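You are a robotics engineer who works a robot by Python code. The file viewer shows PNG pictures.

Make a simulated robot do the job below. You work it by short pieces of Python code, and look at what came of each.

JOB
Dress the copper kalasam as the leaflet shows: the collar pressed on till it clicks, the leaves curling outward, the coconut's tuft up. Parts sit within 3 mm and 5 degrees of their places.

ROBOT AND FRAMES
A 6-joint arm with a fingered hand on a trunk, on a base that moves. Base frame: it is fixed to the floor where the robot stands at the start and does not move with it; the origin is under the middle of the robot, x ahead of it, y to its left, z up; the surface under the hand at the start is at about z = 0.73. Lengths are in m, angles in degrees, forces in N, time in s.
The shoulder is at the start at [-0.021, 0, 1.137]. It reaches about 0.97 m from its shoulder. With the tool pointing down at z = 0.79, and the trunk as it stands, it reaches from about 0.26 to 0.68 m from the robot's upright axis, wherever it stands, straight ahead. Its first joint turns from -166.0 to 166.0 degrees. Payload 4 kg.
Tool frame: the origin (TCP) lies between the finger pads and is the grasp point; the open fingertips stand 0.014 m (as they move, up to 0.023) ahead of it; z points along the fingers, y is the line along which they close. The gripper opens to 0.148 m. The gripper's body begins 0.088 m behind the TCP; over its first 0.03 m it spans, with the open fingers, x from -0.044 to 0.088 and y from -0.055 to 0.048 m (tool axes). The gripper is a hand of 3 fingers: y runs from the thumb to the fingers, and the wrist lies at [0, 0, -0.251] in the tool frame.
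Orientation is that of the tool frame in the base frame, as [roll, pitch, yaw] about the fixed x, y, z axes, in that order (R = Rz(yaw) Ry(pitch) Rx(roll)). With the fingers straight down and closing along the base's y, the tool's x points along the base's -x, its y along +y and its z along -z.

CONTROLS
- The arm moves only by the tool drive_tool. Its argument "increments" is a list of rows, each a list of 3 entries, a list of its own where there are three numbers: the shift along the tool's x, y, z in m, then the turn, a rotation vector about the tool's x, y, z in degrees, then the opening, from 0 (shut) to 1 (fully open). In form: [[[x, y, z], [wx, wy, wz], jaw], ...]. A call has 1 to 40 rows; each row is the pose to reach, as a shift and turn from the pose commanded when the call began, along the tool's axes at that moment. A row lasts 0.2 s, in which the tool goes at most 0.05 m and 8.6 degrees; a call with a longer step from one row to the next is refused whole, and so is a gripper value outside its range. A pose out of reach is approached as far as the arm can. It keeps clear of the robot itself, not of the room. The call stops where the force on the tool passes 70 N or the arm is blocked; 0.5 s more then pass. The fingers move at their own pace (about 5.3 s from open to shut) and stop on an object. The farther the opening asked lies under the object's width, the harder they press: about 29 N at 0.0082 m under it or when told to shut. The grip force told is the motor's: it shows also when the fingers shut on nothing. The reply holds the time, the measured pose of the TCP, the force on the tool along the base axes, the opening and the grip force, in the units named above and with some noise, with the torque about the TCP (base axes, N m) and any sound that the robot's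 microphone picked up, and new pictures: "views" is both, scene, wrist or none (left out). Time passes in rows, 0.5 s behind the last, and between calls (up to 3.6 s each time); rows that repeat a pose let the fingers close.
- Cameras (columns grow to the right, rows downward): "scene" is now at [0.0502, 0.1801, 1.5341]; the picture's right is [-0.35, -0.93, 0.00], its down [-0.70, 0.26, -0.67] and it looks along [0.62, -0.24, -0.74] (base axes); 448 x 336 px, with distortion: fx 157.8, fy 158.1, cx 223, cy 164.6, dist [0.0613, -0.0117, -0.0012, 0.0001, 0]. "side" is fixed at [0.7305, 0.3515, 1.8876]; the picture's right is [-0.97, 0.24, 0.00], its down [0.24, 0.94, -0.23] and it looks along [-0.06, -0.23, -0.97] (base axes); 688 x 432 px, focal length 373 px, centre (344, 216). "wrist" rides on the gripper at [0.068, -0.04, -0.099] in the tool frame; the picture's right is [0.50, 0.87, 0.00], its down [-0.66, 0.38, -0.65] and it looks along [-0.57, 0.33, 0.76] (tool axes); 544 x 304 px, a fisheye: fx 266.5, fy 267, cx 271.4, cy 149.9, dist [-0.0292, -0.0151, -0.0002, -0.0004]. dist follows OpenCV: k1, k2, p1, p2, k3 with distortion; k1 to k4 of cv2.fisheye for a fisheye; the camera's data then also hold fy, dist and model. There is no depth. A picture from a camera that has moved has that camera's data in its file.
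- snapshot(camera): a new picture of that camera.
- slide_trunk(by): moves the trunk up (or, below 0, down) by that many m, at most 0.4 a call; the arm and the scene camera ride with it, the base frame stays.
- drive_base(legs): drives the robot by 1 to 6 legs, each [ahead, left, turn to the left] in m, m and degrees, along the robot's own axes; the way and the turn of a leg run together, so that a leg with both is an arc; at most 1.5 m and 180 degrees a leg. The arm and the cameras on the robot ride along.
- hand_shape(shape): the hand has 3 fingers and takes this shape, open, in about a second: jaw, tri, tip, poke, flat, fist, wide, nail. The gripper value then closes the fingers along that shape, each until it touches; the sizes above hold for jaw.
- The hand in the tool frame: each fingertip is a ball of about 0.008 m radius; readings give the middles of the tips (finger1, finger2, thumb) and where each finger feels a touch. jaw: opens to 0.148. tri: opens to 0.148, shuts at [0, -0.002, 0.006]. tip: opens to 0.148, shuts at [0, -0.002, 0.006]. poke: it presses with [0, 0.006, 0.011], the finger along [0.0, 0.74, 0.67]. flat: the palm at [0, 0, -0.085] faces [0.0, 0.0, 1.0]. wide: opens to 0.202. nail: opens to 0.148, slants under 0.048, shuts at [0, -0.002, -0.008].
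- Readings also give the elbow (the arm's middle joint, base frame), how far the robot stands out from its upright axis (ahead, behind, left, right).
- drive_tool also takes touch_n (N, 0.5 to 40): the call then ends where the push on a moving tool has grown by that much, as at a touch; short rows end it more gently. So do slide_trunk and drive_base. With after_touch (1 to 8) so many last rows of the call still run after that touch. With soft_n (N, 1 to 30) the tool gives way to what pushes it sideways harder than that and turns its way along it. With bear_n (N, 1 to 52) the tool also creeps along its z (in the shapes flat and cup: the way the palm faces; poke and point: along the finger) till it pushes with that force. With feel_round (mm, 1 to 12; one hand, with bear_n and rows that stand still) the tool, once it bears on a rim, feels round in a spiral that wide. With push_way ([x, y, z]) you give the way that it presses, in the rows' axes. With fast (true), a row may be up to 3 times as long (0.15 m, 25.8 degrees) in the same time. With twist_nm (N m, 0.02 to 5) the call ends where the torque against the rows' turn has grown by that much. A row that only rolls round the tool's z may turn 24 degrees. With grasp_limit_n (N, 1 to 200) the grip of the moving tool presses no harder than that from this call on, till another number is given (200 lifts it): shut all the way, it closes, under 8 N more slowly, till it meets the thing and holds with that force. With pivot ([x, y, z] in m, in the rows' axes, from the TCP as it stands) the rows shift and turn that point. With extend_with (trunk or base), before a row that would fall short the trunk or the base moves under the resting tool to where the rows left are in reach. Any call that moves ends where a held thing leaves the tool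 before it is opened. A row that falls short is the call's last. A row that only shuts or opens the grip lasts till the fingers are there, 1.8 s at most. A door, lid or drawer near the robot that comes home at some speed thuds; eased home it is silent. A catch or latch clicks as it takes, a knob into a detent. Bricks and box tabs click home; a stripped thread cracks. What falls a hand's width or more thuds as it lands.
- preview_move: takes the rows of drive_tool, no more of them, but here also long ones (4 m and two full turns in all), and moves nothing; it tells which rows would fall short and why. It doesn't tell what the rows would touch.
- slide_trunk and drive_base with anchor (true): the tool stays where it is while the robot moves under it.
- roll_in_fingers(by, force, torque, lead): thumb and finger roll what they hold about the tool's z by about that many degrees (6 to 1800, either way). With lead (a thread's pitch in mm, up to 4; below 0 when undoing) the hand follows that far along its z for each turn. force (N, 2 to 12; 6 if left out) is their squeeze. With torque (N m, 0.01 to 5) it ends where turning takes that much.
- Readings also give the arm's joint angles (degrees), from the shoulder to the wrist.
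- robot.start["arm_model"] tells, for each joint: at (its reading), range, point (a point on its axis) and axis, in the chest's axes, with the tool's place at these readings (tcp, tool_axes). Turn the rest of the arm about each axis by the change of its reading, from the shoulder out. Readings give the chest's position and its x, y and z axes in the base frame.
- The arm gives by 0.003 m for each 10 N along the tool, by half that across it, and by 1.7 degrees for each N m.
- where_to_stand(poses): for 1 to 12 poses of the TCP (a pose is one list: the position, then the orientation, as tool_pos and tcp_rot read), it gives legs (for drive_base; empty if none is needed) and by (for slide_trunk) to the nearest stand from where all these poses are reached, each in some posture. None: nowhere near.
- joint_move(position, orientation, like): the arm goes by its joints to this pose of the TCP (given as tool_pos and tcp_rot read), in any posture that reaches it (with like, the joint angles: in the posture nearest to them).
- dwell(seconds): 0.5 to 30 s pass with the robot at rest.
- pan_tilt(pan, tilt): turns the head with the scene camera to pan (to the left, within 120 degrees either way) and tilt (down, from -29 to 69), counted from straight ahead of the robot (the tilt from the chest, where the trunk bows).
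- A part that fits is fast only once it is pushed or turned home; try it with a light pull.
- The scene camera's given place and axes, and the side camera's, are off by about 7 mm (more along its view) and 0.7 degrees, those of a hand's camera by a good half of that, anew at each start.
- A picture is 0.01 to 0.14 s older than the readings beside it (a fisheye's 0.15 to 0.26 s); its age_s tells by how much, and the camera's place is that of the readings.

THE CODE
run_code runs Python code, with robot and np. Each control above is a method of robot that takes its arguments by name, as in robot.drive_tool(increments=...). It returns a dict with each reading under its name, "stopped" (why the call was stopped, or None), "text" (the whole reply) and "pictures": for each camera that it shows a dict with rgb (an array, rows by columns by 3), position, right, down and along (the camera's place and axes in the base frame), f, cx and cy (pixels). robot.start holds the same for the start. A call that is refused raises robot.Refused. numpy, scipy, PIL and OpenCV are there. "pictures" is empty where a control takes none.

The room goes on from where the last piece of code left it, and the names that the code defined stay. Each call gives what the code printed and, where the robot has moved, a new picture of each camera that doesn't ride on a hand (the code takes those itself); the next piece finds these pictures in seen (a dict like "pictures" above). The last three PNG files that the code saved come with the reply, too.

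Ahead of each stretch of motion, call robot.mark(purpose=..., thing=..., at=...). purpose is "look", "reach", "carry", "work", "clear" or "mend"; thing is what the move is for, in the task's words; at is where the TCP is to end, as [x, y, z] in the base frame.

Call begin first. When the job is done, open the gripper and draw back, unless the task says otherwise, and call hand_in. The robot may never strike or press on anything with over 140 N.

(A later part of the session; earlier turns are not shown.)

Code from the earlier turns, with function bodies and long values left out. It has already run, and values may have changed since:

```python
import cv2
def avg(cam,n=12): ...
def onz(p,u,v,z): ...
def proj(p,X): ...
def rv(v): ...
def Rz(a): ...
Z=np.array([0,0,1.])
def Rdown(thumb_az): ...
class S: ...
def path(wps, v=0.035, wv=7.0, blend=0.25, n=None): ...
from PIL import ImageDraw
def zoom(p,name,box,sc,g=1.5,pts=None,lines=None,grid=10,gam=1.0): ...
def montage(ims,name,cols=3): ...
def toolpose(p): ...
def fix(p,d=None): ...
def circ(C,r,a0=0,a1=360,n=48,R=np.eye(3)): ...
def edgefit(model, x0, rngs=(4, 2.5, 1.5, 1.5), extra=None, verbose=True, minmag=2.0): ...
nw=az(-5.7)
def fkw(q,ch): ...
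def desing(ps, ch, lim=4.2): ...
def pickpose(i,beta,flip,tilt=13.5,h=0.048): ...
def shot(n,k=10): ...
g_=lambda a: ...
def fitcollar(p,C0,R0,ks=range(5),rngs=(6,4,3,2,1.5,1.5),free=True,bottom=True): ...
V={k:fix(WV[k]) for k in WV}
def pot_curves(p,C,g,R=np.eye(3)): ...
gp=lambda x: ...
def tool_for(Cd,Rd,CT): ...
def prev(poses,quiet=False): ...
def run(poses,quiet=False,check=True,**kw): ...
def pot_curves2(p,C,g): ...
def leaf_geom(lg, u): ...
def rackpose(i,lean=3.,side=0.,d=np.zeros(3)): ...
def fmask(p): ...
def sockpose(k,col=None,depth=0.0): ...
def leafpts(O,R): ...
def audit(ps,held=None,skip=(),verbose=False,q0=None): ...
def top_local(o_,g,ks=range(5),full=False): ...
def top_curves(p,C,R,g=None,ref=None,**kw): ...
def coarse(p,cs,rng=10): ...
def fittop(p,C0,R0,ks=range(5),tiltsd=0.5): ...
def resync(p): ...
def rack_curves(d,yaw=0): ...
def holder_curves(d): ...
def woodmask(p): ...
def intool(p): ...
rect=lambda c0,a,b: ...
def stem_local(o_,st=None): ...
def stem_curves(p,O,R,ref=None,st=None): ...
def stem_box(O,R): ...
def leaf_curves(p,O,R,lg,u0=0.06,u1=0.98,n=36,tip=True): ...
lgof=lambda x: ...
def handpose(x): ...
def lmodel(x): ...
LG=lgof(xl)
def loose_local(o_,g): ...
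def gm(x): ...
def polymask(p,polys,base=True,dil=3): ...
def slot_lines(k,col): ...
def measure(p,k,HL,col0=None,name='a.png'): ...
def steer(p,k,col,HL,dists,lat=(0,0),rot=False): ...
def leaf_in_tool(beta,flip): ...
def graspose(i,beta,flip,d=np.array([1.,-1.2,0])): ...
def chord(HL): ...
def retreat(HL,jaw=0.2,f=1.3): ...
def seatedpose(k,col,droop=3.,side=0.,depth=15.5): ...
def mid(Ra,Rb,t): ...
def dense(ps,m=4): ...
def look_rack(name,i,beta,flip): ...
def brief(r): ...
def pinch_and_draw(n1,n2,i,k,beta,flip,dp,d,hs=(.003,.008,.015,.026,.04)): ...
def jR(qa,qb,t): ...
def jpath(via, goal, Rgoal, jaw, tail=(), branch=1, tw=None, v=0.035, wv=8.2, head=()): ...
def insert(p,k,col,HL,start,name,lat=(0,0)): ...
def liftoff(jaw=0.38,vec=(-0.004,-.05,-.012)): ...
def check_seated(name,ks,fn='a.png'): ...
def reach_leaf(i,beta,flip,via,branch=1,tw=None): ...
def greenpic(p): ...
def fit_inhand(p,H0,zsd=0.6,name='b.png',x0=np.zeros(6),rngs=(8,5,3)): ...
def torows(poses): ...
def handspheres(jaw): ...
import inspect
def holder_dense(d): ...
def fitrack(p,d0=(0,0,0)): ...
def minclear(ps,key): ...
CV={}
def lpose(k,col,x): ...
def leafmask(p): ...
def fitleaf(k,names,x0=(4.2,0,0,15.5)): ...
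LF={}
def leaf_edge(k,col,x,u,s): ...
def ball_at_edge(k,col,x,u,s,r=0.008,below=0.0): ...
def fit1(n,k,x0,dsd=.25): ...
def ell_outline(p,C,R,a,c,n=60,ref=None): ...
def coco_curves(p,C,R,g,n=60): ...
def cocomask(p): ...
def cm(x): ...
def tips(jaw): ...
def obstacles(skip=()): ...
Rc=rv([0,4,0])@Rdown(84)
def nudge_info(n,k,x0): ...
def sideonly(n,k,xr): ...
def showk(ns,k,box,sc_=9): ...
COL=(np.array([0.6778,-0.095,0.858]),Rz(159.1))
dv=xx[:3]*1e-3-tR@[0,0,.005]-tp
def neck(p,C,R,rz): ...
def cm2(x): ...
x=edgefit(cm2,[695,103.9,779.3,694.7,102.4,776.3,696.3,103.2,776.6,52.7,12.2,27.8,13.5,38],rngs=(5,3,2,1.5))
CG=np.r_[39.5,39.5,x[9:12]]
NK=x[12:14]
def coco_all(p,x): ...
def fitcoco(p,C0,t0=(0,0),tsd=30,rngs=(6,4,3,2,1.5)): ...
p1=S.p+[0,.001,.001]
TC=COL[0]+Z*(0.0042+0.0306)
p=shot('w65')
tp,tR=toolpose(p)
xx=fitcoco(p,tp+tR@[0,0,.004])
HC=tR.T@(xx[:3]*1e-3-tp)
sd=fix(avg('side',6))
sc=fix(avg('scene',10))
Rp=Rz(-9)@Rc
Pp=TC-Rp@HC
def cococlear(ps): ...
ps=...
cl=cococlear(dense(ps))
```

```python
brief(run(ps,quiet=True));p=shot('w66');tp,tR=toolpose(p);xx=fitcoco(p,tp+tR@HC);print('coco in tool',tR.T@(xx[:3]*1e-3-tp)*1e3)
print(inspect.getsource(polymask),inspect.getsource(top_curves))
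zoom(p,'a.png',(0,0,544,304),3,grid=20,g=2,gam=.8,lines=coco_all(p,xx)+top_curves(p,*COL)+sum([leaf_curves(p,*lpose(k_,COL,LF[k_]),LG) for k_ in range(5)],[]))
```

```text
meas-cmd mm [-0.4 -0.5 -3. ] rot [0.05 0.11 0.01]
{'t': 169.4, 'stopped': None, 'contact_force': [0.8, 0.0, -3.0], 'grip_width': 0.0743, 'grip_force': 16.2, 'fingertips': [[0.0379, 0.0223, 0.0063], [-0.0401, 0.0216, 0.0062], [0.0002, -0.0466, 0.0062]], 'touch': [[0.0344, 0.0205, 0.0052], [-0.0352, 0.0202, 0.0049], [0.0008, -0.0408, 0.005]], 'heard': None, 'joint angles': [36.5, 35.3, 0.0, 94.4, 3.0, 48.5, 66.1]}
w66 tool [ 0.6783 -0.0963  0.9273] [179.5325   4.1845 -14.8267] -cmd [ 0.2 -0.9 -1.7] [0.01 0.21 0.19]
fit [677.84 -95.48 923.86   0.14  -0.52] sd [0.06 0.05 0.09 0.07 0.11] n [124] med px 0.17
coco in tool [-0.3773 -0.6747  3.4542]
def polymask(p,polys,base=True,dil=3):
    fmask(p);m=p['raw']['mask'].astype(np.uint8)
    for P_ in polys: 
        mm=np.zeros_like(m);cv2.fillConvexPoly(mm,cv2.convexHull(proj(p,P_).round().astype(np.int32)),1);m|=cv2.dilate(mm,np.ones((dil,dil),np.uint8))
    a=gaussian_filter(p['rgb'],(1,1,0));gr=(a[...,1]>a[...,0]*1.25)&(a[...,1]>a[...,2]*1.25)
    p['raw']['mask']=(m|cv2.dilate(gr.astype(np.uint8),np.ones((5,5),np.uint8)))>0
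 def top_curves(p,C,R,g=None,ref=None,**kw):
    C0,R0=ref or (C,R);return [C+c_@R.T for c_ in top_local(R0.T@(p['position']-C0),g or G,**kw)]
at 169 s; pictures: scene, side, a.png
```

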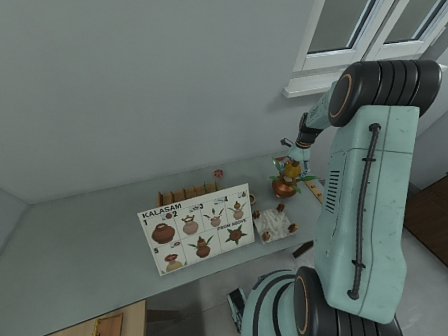

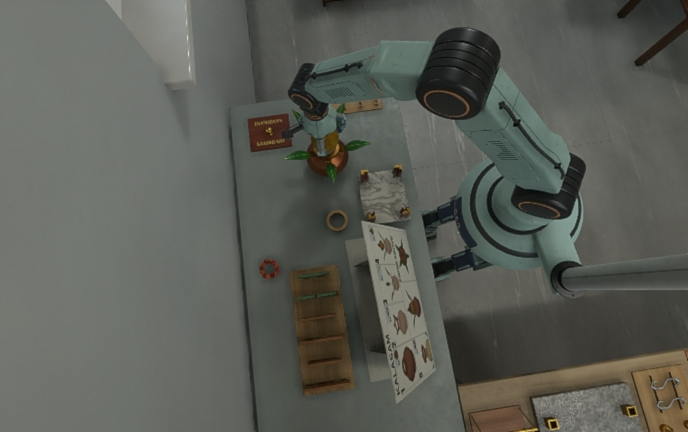

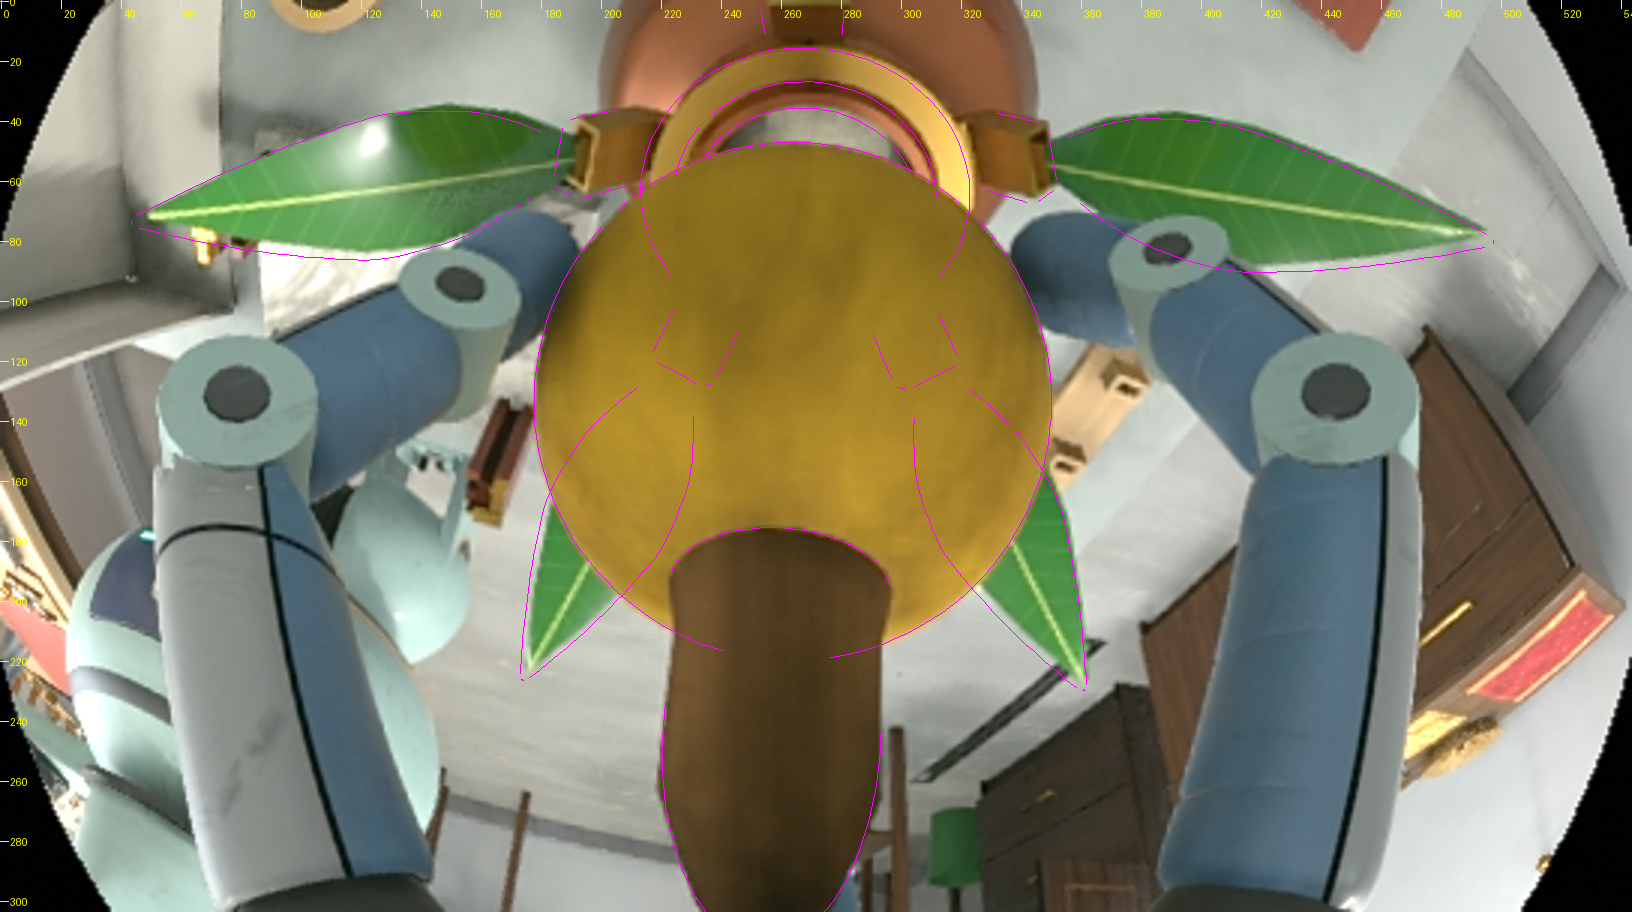

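```python
def fitcrown(p,xx,c0,ks=(0,1,2,4)):
    cs=coco_all(p,xx);polymask(p,[cs[0],np.vstack(cs[1:])],dil=7);q=dict(p);q['raw']=dict(p['raw']);leafmask(q)
    mm=np.zeros(p['rgb'].shape[:2],np.uint8)
    for P_ in(cs[0],np.vstack(cs[1:])): cv2.fillConvexPoly(mm,cv2.convexHull(proj(p,P_).round().astype(np.int32)),1)
    q['raw']['mask']=q['raw']['mask']|(cv2.dilate(mm,np.ones((7,7),np.uint8))>0)
    f=lambda x:(x[:3]*1e-3,rv(x[3:6])@c0[1])
    x=edgefit(lambda x:[(p,top_curves(p,*f(x),ref=c0)),(q,sum([leaf_curves(q,*lpose(k_,f(x),LF[k_]),LG,.1,.98,14) for k_ in ks],[]))],[*(c0[0]*1e3),0,0,0],rngs=(5,4,3,2,1.5),extra=lambda x:x[3:6]/.3)
    x2=edgefit(lambda x:[(p,top_curves(p,*f(x),ref=c0))],x,rngs=(2,1.5),extra=lambda x:x[3:6]/.3)
    return f(x),f(x2)
c1,c2=fitcrown(p,xx,COL);print('coco - collar',xx[:3]-c1[0]*1e3,xx[:3]-c2[0]*1e3);CV['w66']=c2
zoom(p,'a.png',(0,0,544,304),3,grid=20,g=2,gam=.8,lines=coco_all(p,xx)+top_curves(p,*c1)+sum([leaf_curves(p,*lpose(k_,c1,LF[k_]),LG) for k_ in range(5)],[]))
```

```text
fit [677.37 -96.52 854.08  -0.17   0.27   0.1 ] sd [0.06 0.05 0.13 0.11 0.08 0.06] n [154, 85] med px 0.19
fit [677.48 -96.48 854.22   0.25  -0.12  -0.06] sd [0.1  0.06 0.3  0.26 0.32 0.09] n [153] med px 0.13
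coco - collar [ 0.4705  1.0448 69.773 ] [ 0.361   0.9979 69.6343]
at 169 s; pictures: a.png
```

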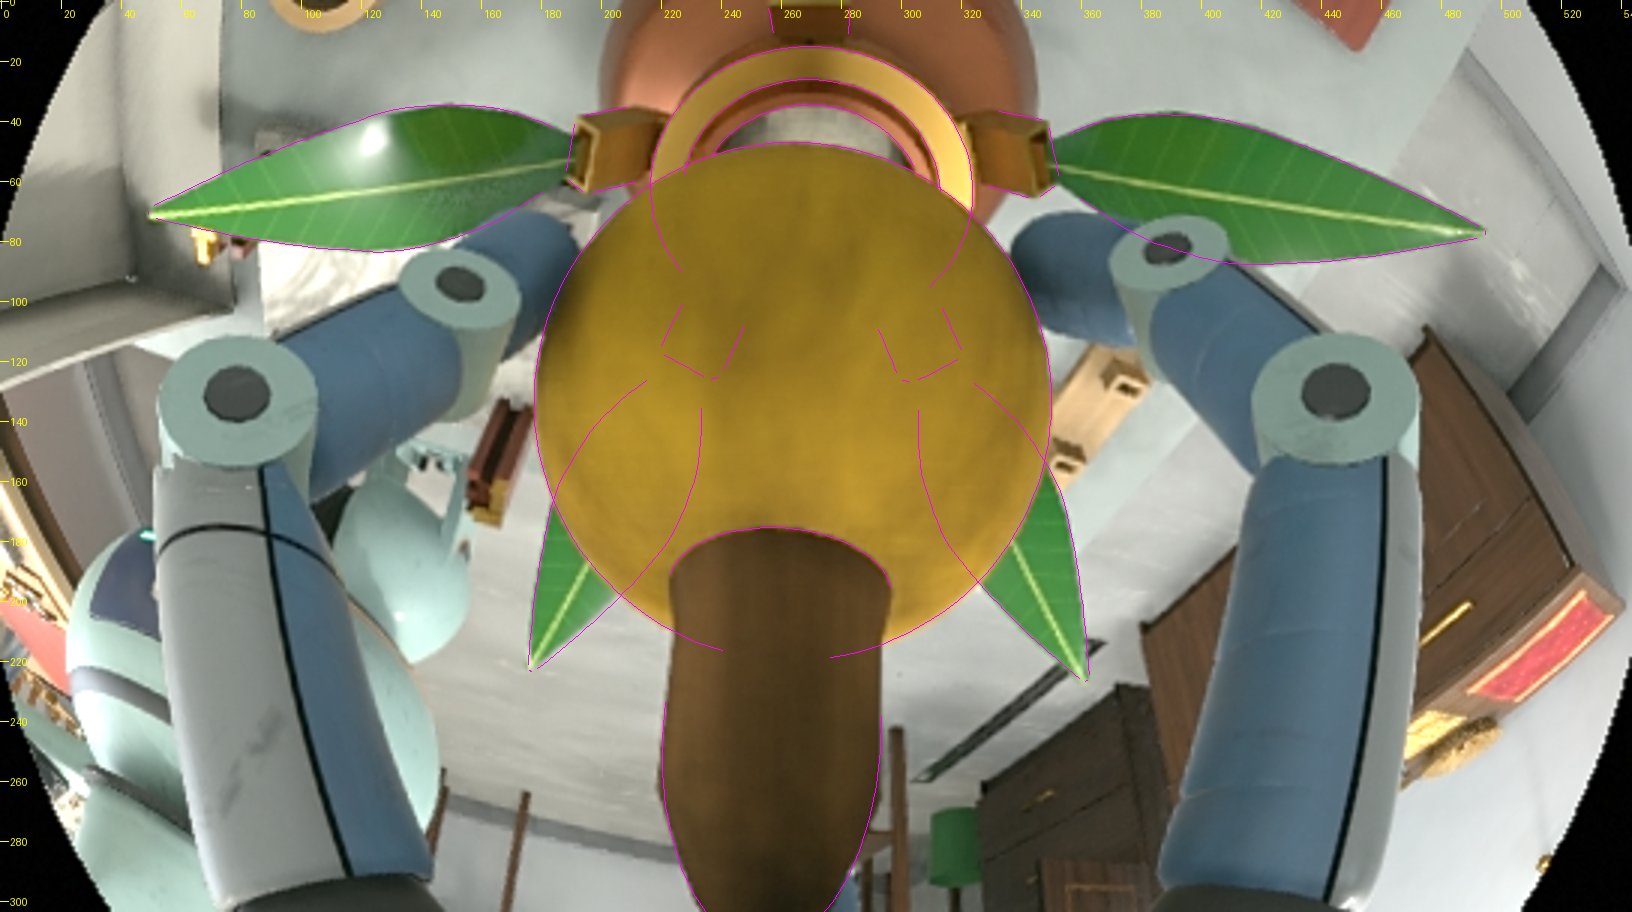

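```python
COL=(c2[0],Rz(159.1));Rk=S.R.copy()
ps=[(S.p+np.array([-.4*min(1,h/15),-1.0*min(1,h/15),-h])*1e-3,S.R,0.0) for h in(4,9,14,19,24,28,31,33,34.5,36,37.5,39,40.5)]
r=run(ps,quiet=True,touch_n=5);S.R=Rk;brief(r)
p=shot('w67');tp,tR=toolpose(p);xx=fitcoco(p,tp+tR@HC);print('coco in tool',tR.T@(xx[:3]*1e-3-tp)*1e3)
c1,c2=fitcrown(p,xx,COL);print('coco - collar',xx[:3]-c1[0]*1e3,xx[:3]-c2[0]*1e3);CV['w67']=c2
zoom(p,'a.png',(0,0,544,304),3,grid=20,g=2,gam=.8,lines=coco_all(p,xx)+top_curves(p,*c1)+sum([leaf_curves(p,*lpose(k_,c1,LF[k_]),LG) for k_ in range(5)],[]))
```

```text
meas-cmd mm [-1.3 -0.4  6.8] rot [0.02 0.02 0.01]
synced; stopped: stopped in row 10: the force on the tool changed by as much as was asked; the commanded pose now lies on the row's line, as far along as the tool got
{'t': 171.8, 'stopped': "stopped in row 10: the force on the tool changed by as much as was asked; the commanded pose now lies on the row's line, as far along as the tool got", 'contact_force': [0.4, 0.4, -0.9], 'grip_width': 0.0744, 'grip_force': 15.8, 'fingertips': [[0.0379, 0.0223, 0.0063], [-0.0384, 0.0217, 0.006], [0.0002, -0.0466, 0.0062]], 'touch': [[0.0341, 0.0196, 0.0053], [-0.0349, 0.02, 0.0047], [0.0001, -0.0401, 0.0057]], 'heard': None, 'joint angles': [36.4, 38.3, 0.0, 94.8, 3.1, 45.0, 66.0]}
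w67 tool [ 0.678  -0.0987  0.8957] [179.4641   4.0992 -14.9431] -cmd [ 1.6 -1.9  0.4] [-0.08  0.15  0.08]
fit [677.76 -97.89 892.49  -0.1   -0.39] sd [0.06 0.04 0.09 0.07 0.11] n [124] med px 0.16
coco in tool [-0.2662 -0.7818  3.2505]
fit [677.81 -97.87 857.31  -0.15   0.24  -0.03] sd [0.06 0.05 0.1  0.08 0.08 0.04] n [61, 89] med px 0.24
fit [677.49 -98.03 856.26  -0.1   -0.15  -0.07] sd [0.12 0.08 0.36 0.24 0.36 0.08] n [59] med px 0.13
coco - collar [-0.0509 -0.0237 35.1729] [ 0.2682  0.14   36.2257]
at 172 s; pictures: scene, side, a.png
```

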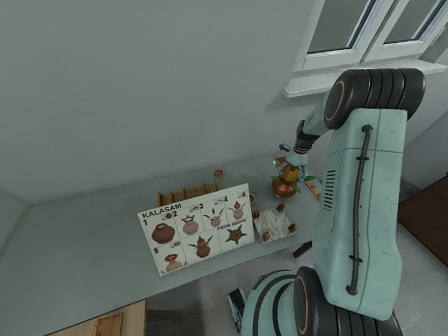

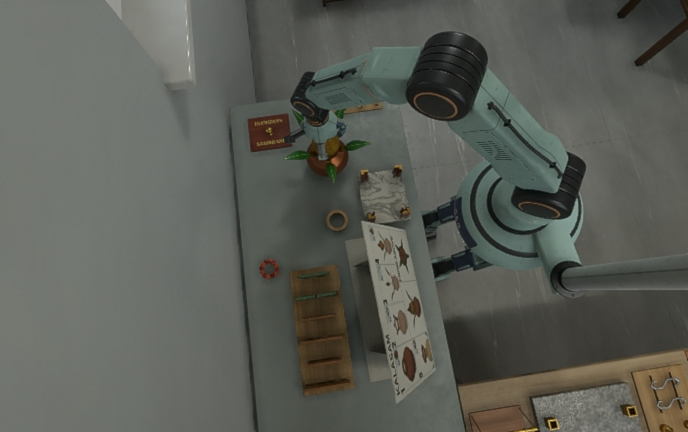

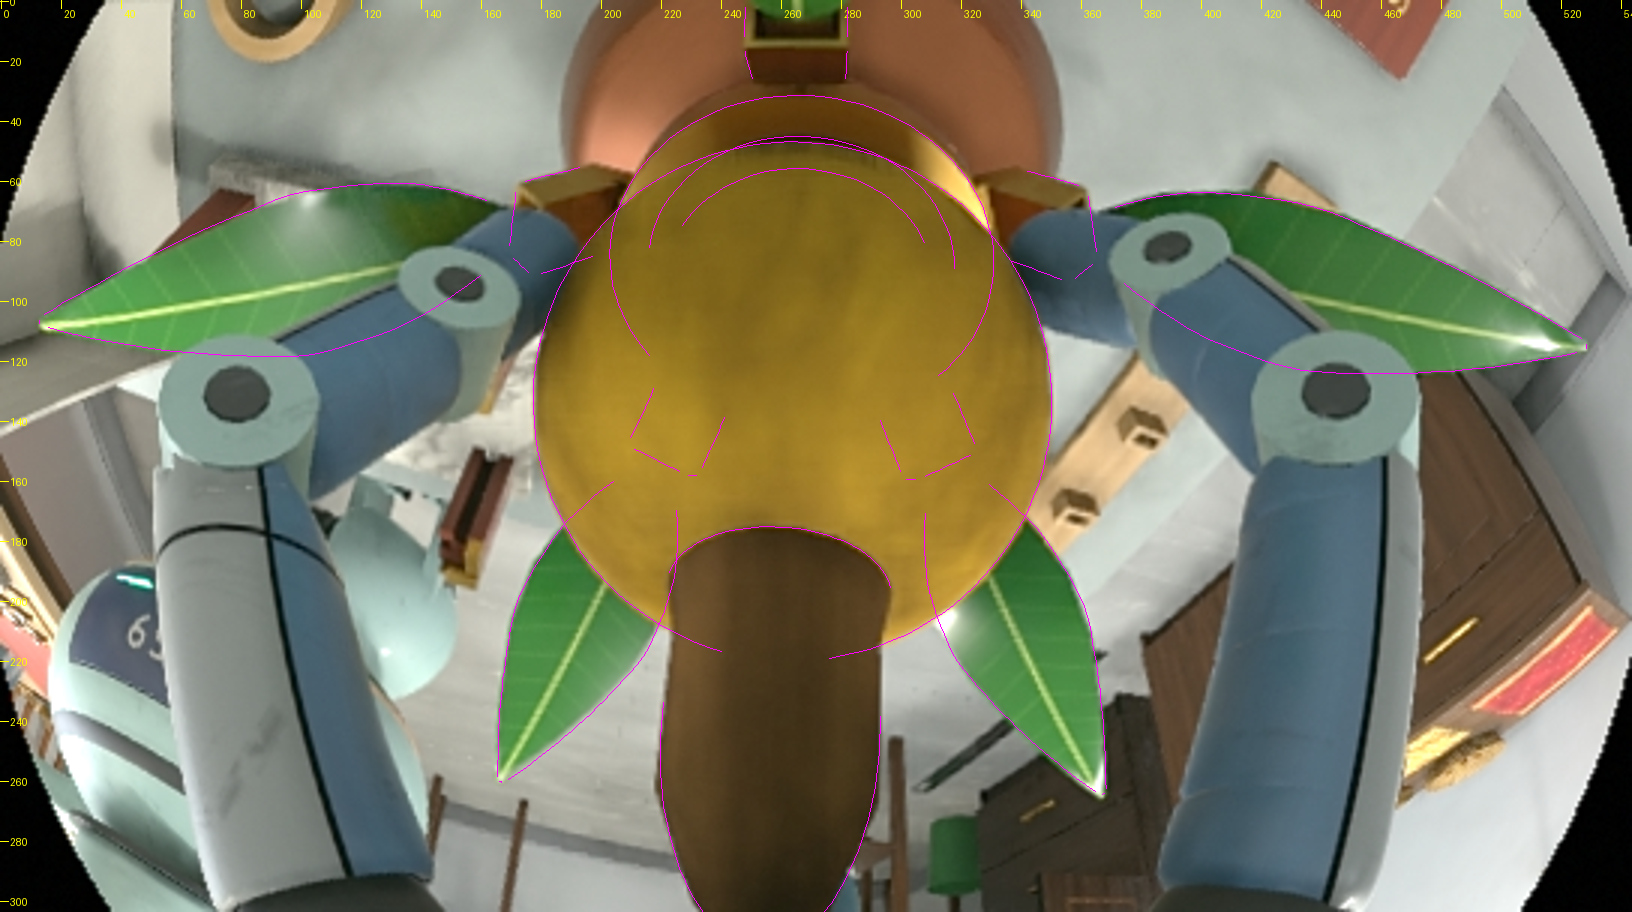

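```python
COL=(c1[0],Rz(159.1));CC=xx[:3]*1e-3;resync(p)
ps=[(S.p.copy(),S.R,0.56),(S.p.copy(),S.R,0.605)]+[(S.p+Z*h,S.R,0.605) for h in(.004,.014,.032,.055,.075,.085)]
audit(dense(ps)[7:]);cl={k_:minclear(dense(ps),'S%d'%k_) for k_ in range(5)};print(cl);assert min(cl.values())>.005
robot.mark(purpose='clear',thing='coconut',at=list(map(float,ps[-1][0])))
brief(run(ps,quiet=True));p=shot('w68');xx=fitcoco(p,CC)
c1,c2=fitcrown(p,xx,COL);print('coco - collar',xx[:3]-c1[0]*1e3,xx[:3]-c2[0]*1e3);CV['w68']=c2
zoom(p,'a.png',(0,0,544,304),3,grid=20,g=2,gam=.8,lines=coco_all(p,xx)+top_curves(p,*c1)+sum([leaf_curves(p,*lpose(k_,c1,LF[k_]),LG) for k_ in range(5)],[]))
RC=np.array([.932,.199,.738]);sd=fix(avg('side',16));sc=fix(avg('scene',16));V['sd6']=sd;V['sc6']=sc;ims=[];names=[]
for n,q in V.items():
    u,v=proj(q,RC)[0];h,w=q['rgb'].shape[:2];dist=np.linalg.norm(RC-q['position'])
    if 15<u<w-15 and 10<v<h-10 and (RC-q['position'])@q['along']>0.1:
        rr=int(q['f']*0.045/dist)+2;a=q['rgb'][max(int(v)-rr,0):int(v)+rr,max(int(u)-rr,0):int(u)+rr]
        if (a[...,0]>a[...,1]*2.2).mean()<.01: continue
        I=zoom(q,None,(int(u)-rr,int(v)-rr,int(u)+rr,int(v)+rr),8,grid=0,g=1.6,gam=.8).resize((300,300));ImageDraw.Draw(I).text((4,4),n,fill='blue');ims.append(I);names.append(n)
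print(names);montage(ims,'b.png',5)
```

```text
rows 25 max step [0. 1. 0. 1. 0. 1. 0.] min [36. 31.  0. 92.  3. 45. 66.] max [37. 39.  0. 95.  3. 55. 66.] end [37. 31.  0. 92.  3. 55. 66.]
close: [('hand', 'coco', -2, 0), ('hand', 'S2', 7, 0), ('hand', 'S4', 10, 0), ('hand', 'pot', 12, 0), ('hand', 'S1', 24, 0), ('hand', 'S0', 25, 0)]
{0: np.float64(0.024796578887759463), 1: np.float64(0.023668729771836206), 2: np.float64(0.006800659878187261), 3: np.float64(0.042370618710191016), 4: np.float64(0.009761750499517607)}
meas-cmd mm [-3.   1.7 -1.1] rot [ 0.11 -0.13 -0.07]
{'t': 174.5, 'stopped': None, 'contact_force': [0.5, 0.6, -0.3], 'grip_width': 0.0889, 'grip_force': 0.1, 'fingertips': [[0.045, 0.0259, 0.0055], [-0.0449, 0.0262, 0.0064], [-0.0001, -0.053, 0.0066]], 'touch': None, 'heard': None, 'joint angles': [37.1, 30.2, 0.0, 93.4, 2.7, 54.5, 65.9]}
w68 tool [ 0.6752 -0.0967  0.9794] [179.5702   4.0959 -14.8027] -cmd [-2.8  2.1 -1.3] [ 0.1  -0.03  0.13]
fit [676.36 -95.99 894.05  -0.01  -0.21] sd [0.08 0.06 0.21 0.09 0.13] n [136] med px 0.12
fit [675.9  -95.78 858.18  -0.65   0.1    0.39] sd [0.11 0.09 0.22 0.23 0.12 0.09] n [27, 118] med px 0.23
fit [675.27 -96.44 855.37  -0.02  -0.05   0.04] sd [0.3  0.3  0.9  0.29 0.3  0.14] n [29] med px 0.14
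coco - collar [ 0.4592 -0.215  35.8647] [ 1.0912  0.4439 38.678 ]
['w0', 'w18', 'w19', 'w20', 'w21', 'w27', 'w28', 'w29', 'w34', 'w35', 'w36', 'w45', 'w49', 'w52', 'sd5', 'sd6']
at 174 s; pictures: scene, side, a.png, b.png
```

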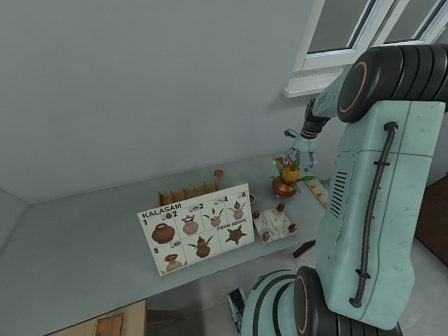

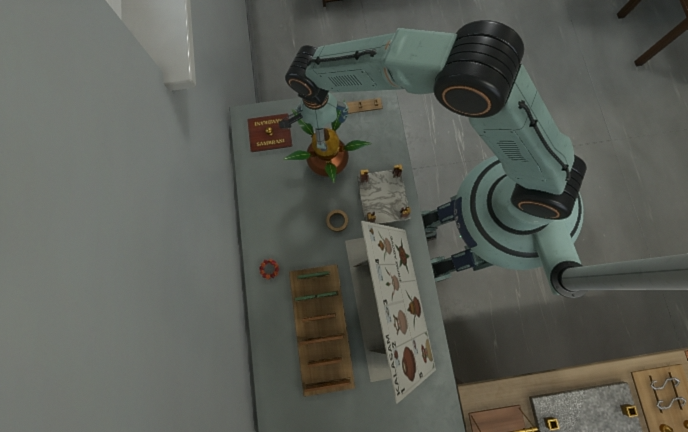

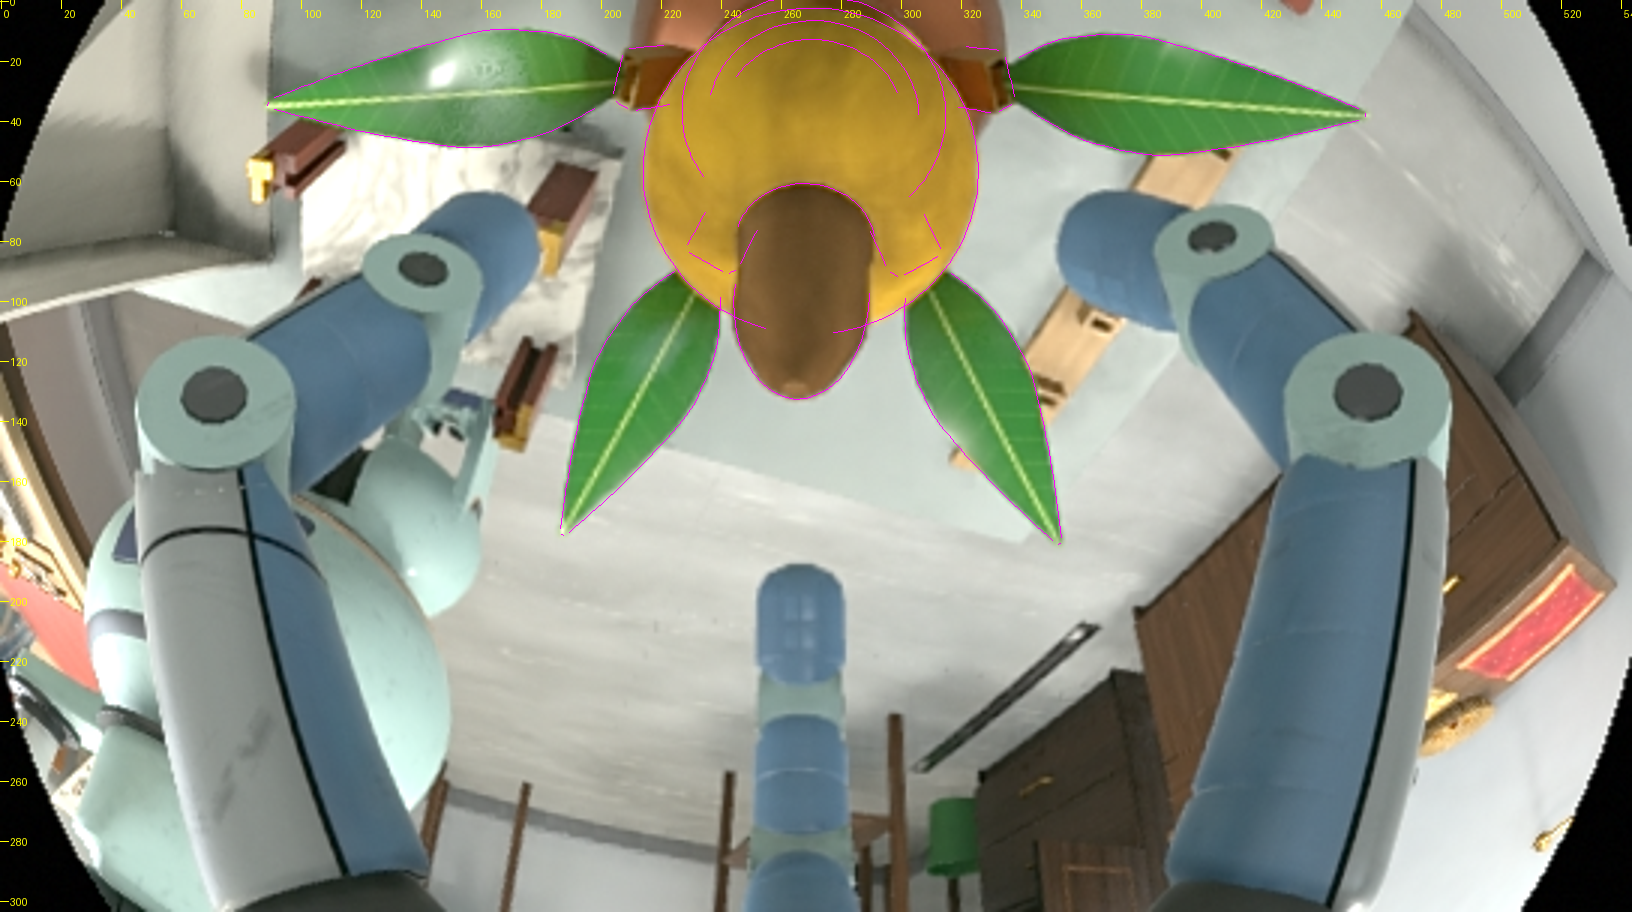

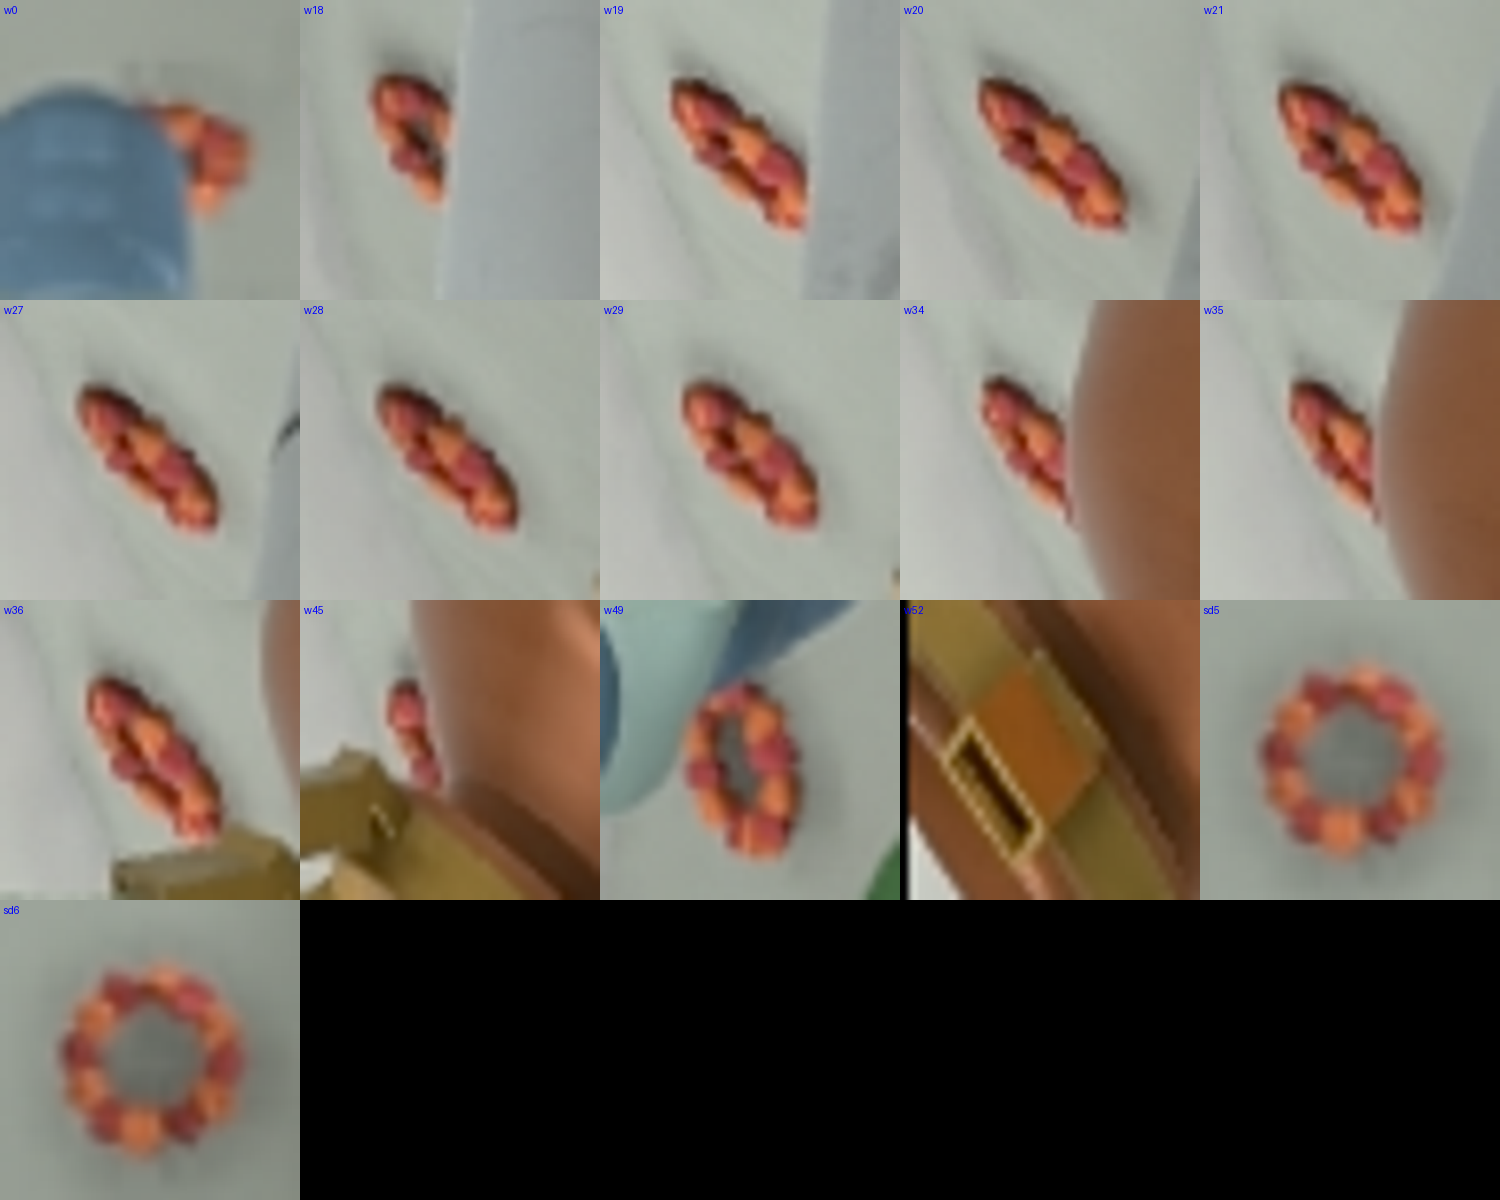

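```python
CC=xx[:3]*1e-3;COL=(c1[0],Rz(159.1));resync(p)
def torus_curves(p,C,R,Rm_,r_,n=72):
    o_=R.T@(p['position']-C);t=np.linspace(0,2*np.pi,n+1);e=np.c_[np.cos(t),np.sin(t),0*t];c_=e*Rm_*1e-3;d=o_-c_
    a=(d*e).sum(1);b=d[:,2];L=np.hypot(a,b);ph=np.arctan2(b,a);dl=np.arccos(np.clip(r_*1e-3/L,-1,1))
    return [C+(c_+r_*1e-3*(e*np.cos(ph+s*dl)[:,None]+Z*np.sin(ph+s*dl)[:,None]))@R.T for s in(-1,1)]
ns=['sd6','SC0','sc6','w49','w21','w29']
for n in ns: fmask(V[n])
x=np.r_[932,199,738,23.5,6,np.zeros(3*len(ns))]
def rm_(x): return [(V[n],torus_curves(V[n],(x[:3]+x[5+3*j:8+3*j])*1e-3,np.eye(3),x[3],x[4],36)[:(2 if n in('sd6','sc6','w49') else 1)]) for j,n in enumerate(ns) if n!='SC0']
x=edgefit(rm_,x,rngs=(3,2,1.5,1.5),extra=lambda x:np.r_[x[5:]/2.,(x[2]-x[4]-731.7)/1])
RC=x[:3]*1e-3;RG=x[3:5]
for u,v in [(297,276),(328,272),(289,270)]: print(onz(sd,u,v,.81),onz(sd,u,v,.74))
_ob3=obstacles
def obstacles(skip=()):
    O=_ob3(skip);a,b=onz(V['sd6'],296,276,.81),onz(V['sd6'],329,272,.81)
    O['panels']=np.array([[*(a+(b-a)*t-Z*h),.006] for t in np.linspace(0,1,10) for h in(-.01,.01,.03,.05)]+[[*onz(V['sd6'],289,270,.74),.005]]);O['sill']=np.array([[.927,-.171,1.18,.02],[1.0,-.178,1.18,.02]]);return O
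Rr=Rdown(150);JR=0.52;Pr=np.r_[RC[:2],0.7462]
ps=path([(S.p+[.012,.014,.026],mid(S.R,Rr,.05),.6),(np.array([0.78,0.02,0.995]),mid(S.R,Rr,.4),.58),(np.r_[RC[:2]-[.012,.012],0.86],mid(S.R,Rr,.97),JR),(Pr+Z*.03,Rr,JR)],v=.035);audit(dense(ps));print(len(ps));prev(ps+[(Pr,Rr,JR)])
```

```text
fit [933.77 198.9  738.06  23.34   6.29  -0.84  -0.55   0.02  -0.     0.
  -0.     0.9    0.34   0.33  -6.37   0.93  -0.76   0.35  -0.33   0.27
   0.2   -0.26   0.35] sd [1.35 1.39 0.82 0.17 0.12 1.37 1.45 1.96 2.   2.   2.   1.78 1.49 1.82
 2.46 2.17 1.72 1.39 1.85 1.02 1.43 1.83 0.96] n [67, 39, 45, 37, 36] med px 0.18
[0.846  0.2487 0.81  ] [0.8536 0.2418 0.74  ]
[0.7573 0.2595 0.81  ] [0.7591 0.2533 0.74  ]
[0.8646 0.2264 0.81  ] [0.8734 0.2181 0.74  ]
rows 64 max step [1. 1. 0. 1. 0. 1. 1.] min [ 2. 29.  0. 48.  0. 54. 28.] max [37. 69.  0. 93.  3. 58. 66.] end [ 2. 69.  0. 48.  0. 56. 28.]
close: [('hand', 'panels', 16, 63), ('hand', 'coco', 23, 9), ('hand', 'table', 30, 63), ('hand', 'wall', 36, 63)]
16
every row is in reach
at 174 s; pictures: scene, side
```

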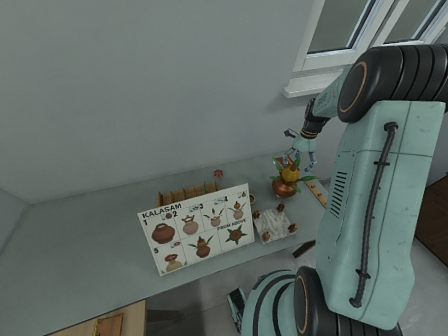

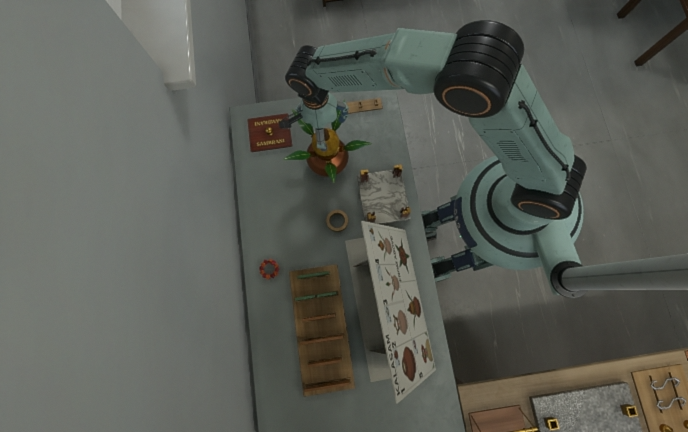

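```python
for th in(115,122,130,185,195):
    print(th);audit([(Pr+Z*h,Rdown(th),JR) for h in(.1,.06,.03,0)])
zoom(sd,'a.png',(225,235,335,310),12,grid=10,lines=[np.array([nw*1.01+np.cross(Z,nw)*t+Z*.732 for t in(.15,.45)])]+torus_curves(sd,RC,np.eye(3),*RG))
```

```text
115
rows 4 max step [35. 31.  0. 41.  2.  5.  3.] min [ 2. 30.  0. 46.  0. 54. 63.] max [37. 73.  0. 93.  3. 59. 66.] end [ 2. 73.  0. 46.  0. 55. 63.]
close: [('hand', 'table', 0, 3), ('hand', 'wall', 24, 0), ('hand', 'panels', 34, 3)]
122
rows 4 max step [35. 31.  0. 41.  2.  5. 10.] min [ 2. 30.  0. 46.  0. 54. 56.] max [37. 73.  0. 93.  3. 59. 66.] end [ 2. 73.  0. 46.  0. 55. 56.]
close: [('hand', 'table', 0, 3), ('hand', 'wall', 24, 0), ('hand', 'panels', 28, 3)]
130
rows 4 max step [35. 31.  0. 41.  2.  5. 18.] min [ 2. 30.  0. 46.  0. 54. 48.] max [37. 73.  0. 93.  3. 59. 66.] end [ 2. 73.  0. 46.  0. 55. 48.]
close: [('hand', 'table', 0, 3), ('hand', 'panels', 21, 3), ('hand', 'wall', 26, 0)]
185
rows 4 max step [35. 31.  0. 41.  2.  5. 73.] min [ 2. 30.  0. 46.  0. 54. -7.] max [37. 73.  0. 93.  3. 59. 66.] end [ 2. 73.  0. 46.  0. 55. -7.]
close: [('hand', 'table', 0, 3), ('hand', 'panels', 13, 3)]
195
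rows 4 max step [35. 31.  0. 41.  2.  5. 83.] min [  2.  30.   0.  46.   0.  54. -17.] max [37. 73.  0. 93.  3. 59. 66.] end [  2.  73.   0.  46.   0.  55. -17.]
close: [('hand', 'table', 0, 3), ('hand', 'panels', 13, 3), ('hand', 'wall', 38, 0)]
at 174 s; pictures: a.png
```

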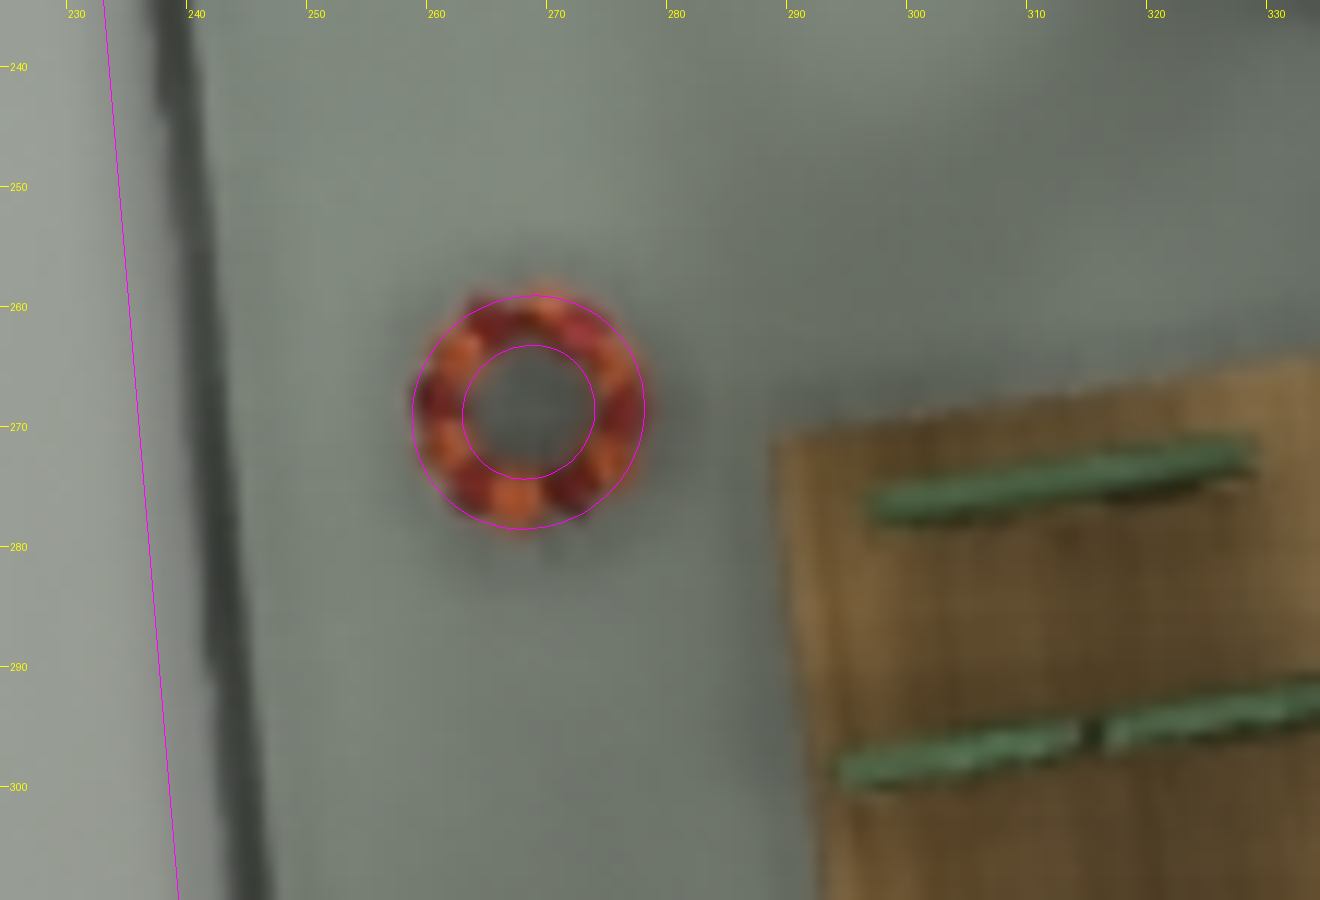

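```python
Rr=Rdown(128);RC=np.array([.933,.1985,.738]);Pr=np.r_[RC[:2],0.7462]
ps=path([(S.p+[.012,.014,.026],mid(S.R,Rr,.05),.6),(np.array([0.78,0.02,0.995]),mid(S.R,Rr,.45),.58),(np.r_[RC[:2]-[.025,.018],0.865],mid(S.R,Rr,.97),JR),(Pr+[-.004,0,.03],Rr,JR)],v=.035);audit(dense(ps))
robot.mark(purpose='reach',thing='flower ring',at=list(map(float,Pr)))
brief(run(ps,quiet=True));p=shot('w69');tp,tR=toolpose(p);fmask(p)
C0=RC+coarse(p,torus_curves(p,RC,np.eye(3),*RG),12)
x=edgefit(lambda x:[(p,torus_curves(p,x[:3]*1e-3,np.eye(3),x[3],x[4]))],[*(C0*1e3),*RG],rngs=(4,3,3),extra=lambda x:[(x[3]-RG[0])/.2,(x[2]-738)/2]);print('ring - tcp',x[:3]-tp*1e3)
zoom(p,'a.png',(0,0,544,304),3,grid=20,g=1.8,gam=.8,lines=torus_curves(p,x[:3]*1e-3,np.eye(3),x[3],x[4]))
u,v=proj(p,C0)[0].astype(int);zoom(p,'b.png',(u-70,v-65,u+70,v+65),8,g=1.8,gam=.8)
```

```text
rows 64 max step [1. 1. 0. 1. 0. 1. 0.] min [ 2. 29.  0. 51.  0. 54. 50.] max [37. 68.  0. 93.  3. 58. 66.] end [ 2. 68.  0. 51.  0. 54. 50.]
close: [('hand', 'panels', 22, 61), ('hand', 'coco', 25, 9), ('hand', 'wall', 30, 63), ('hand', 'table', 30, 63)]
meas-cmd mm [0.3 0.3 0.8] rot [-0.14  0.02 -0.2 ]
{'t': 178.1, 'stopped': None, 'contact_force': [-0.8, -0.4, 0.3], 'grip_width': 0.0771, 'grip_force': 0.1, 'fingertips': [[0.0397, 0.0229, 0.0064], [-0.0399, 0.0234, 0.0061], [0.0, -0.0472, 0.0064]], 'touch': None, 'heard': None, 'joint angles': [1.8, 68.2, 0.0, 50.4, 0.1, 54.7, 50.1]}
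w69 tool [0.9312 0.1965 0.7763] [-179.9777    0.2845   37.8239] -cmd [ 2.2 -2.   0.1] [-0.16  0.24 -0.18]
fit [934.61 200.7  736.4   23.27   6.92] sd [0.28 0.65 1.33 0.22 0.08] n [107] med px 0.96
ring - tcp [  3.4287   4.2162 -39.9215]
at 178 s; pictures: scene, side, a.png, b.png
```

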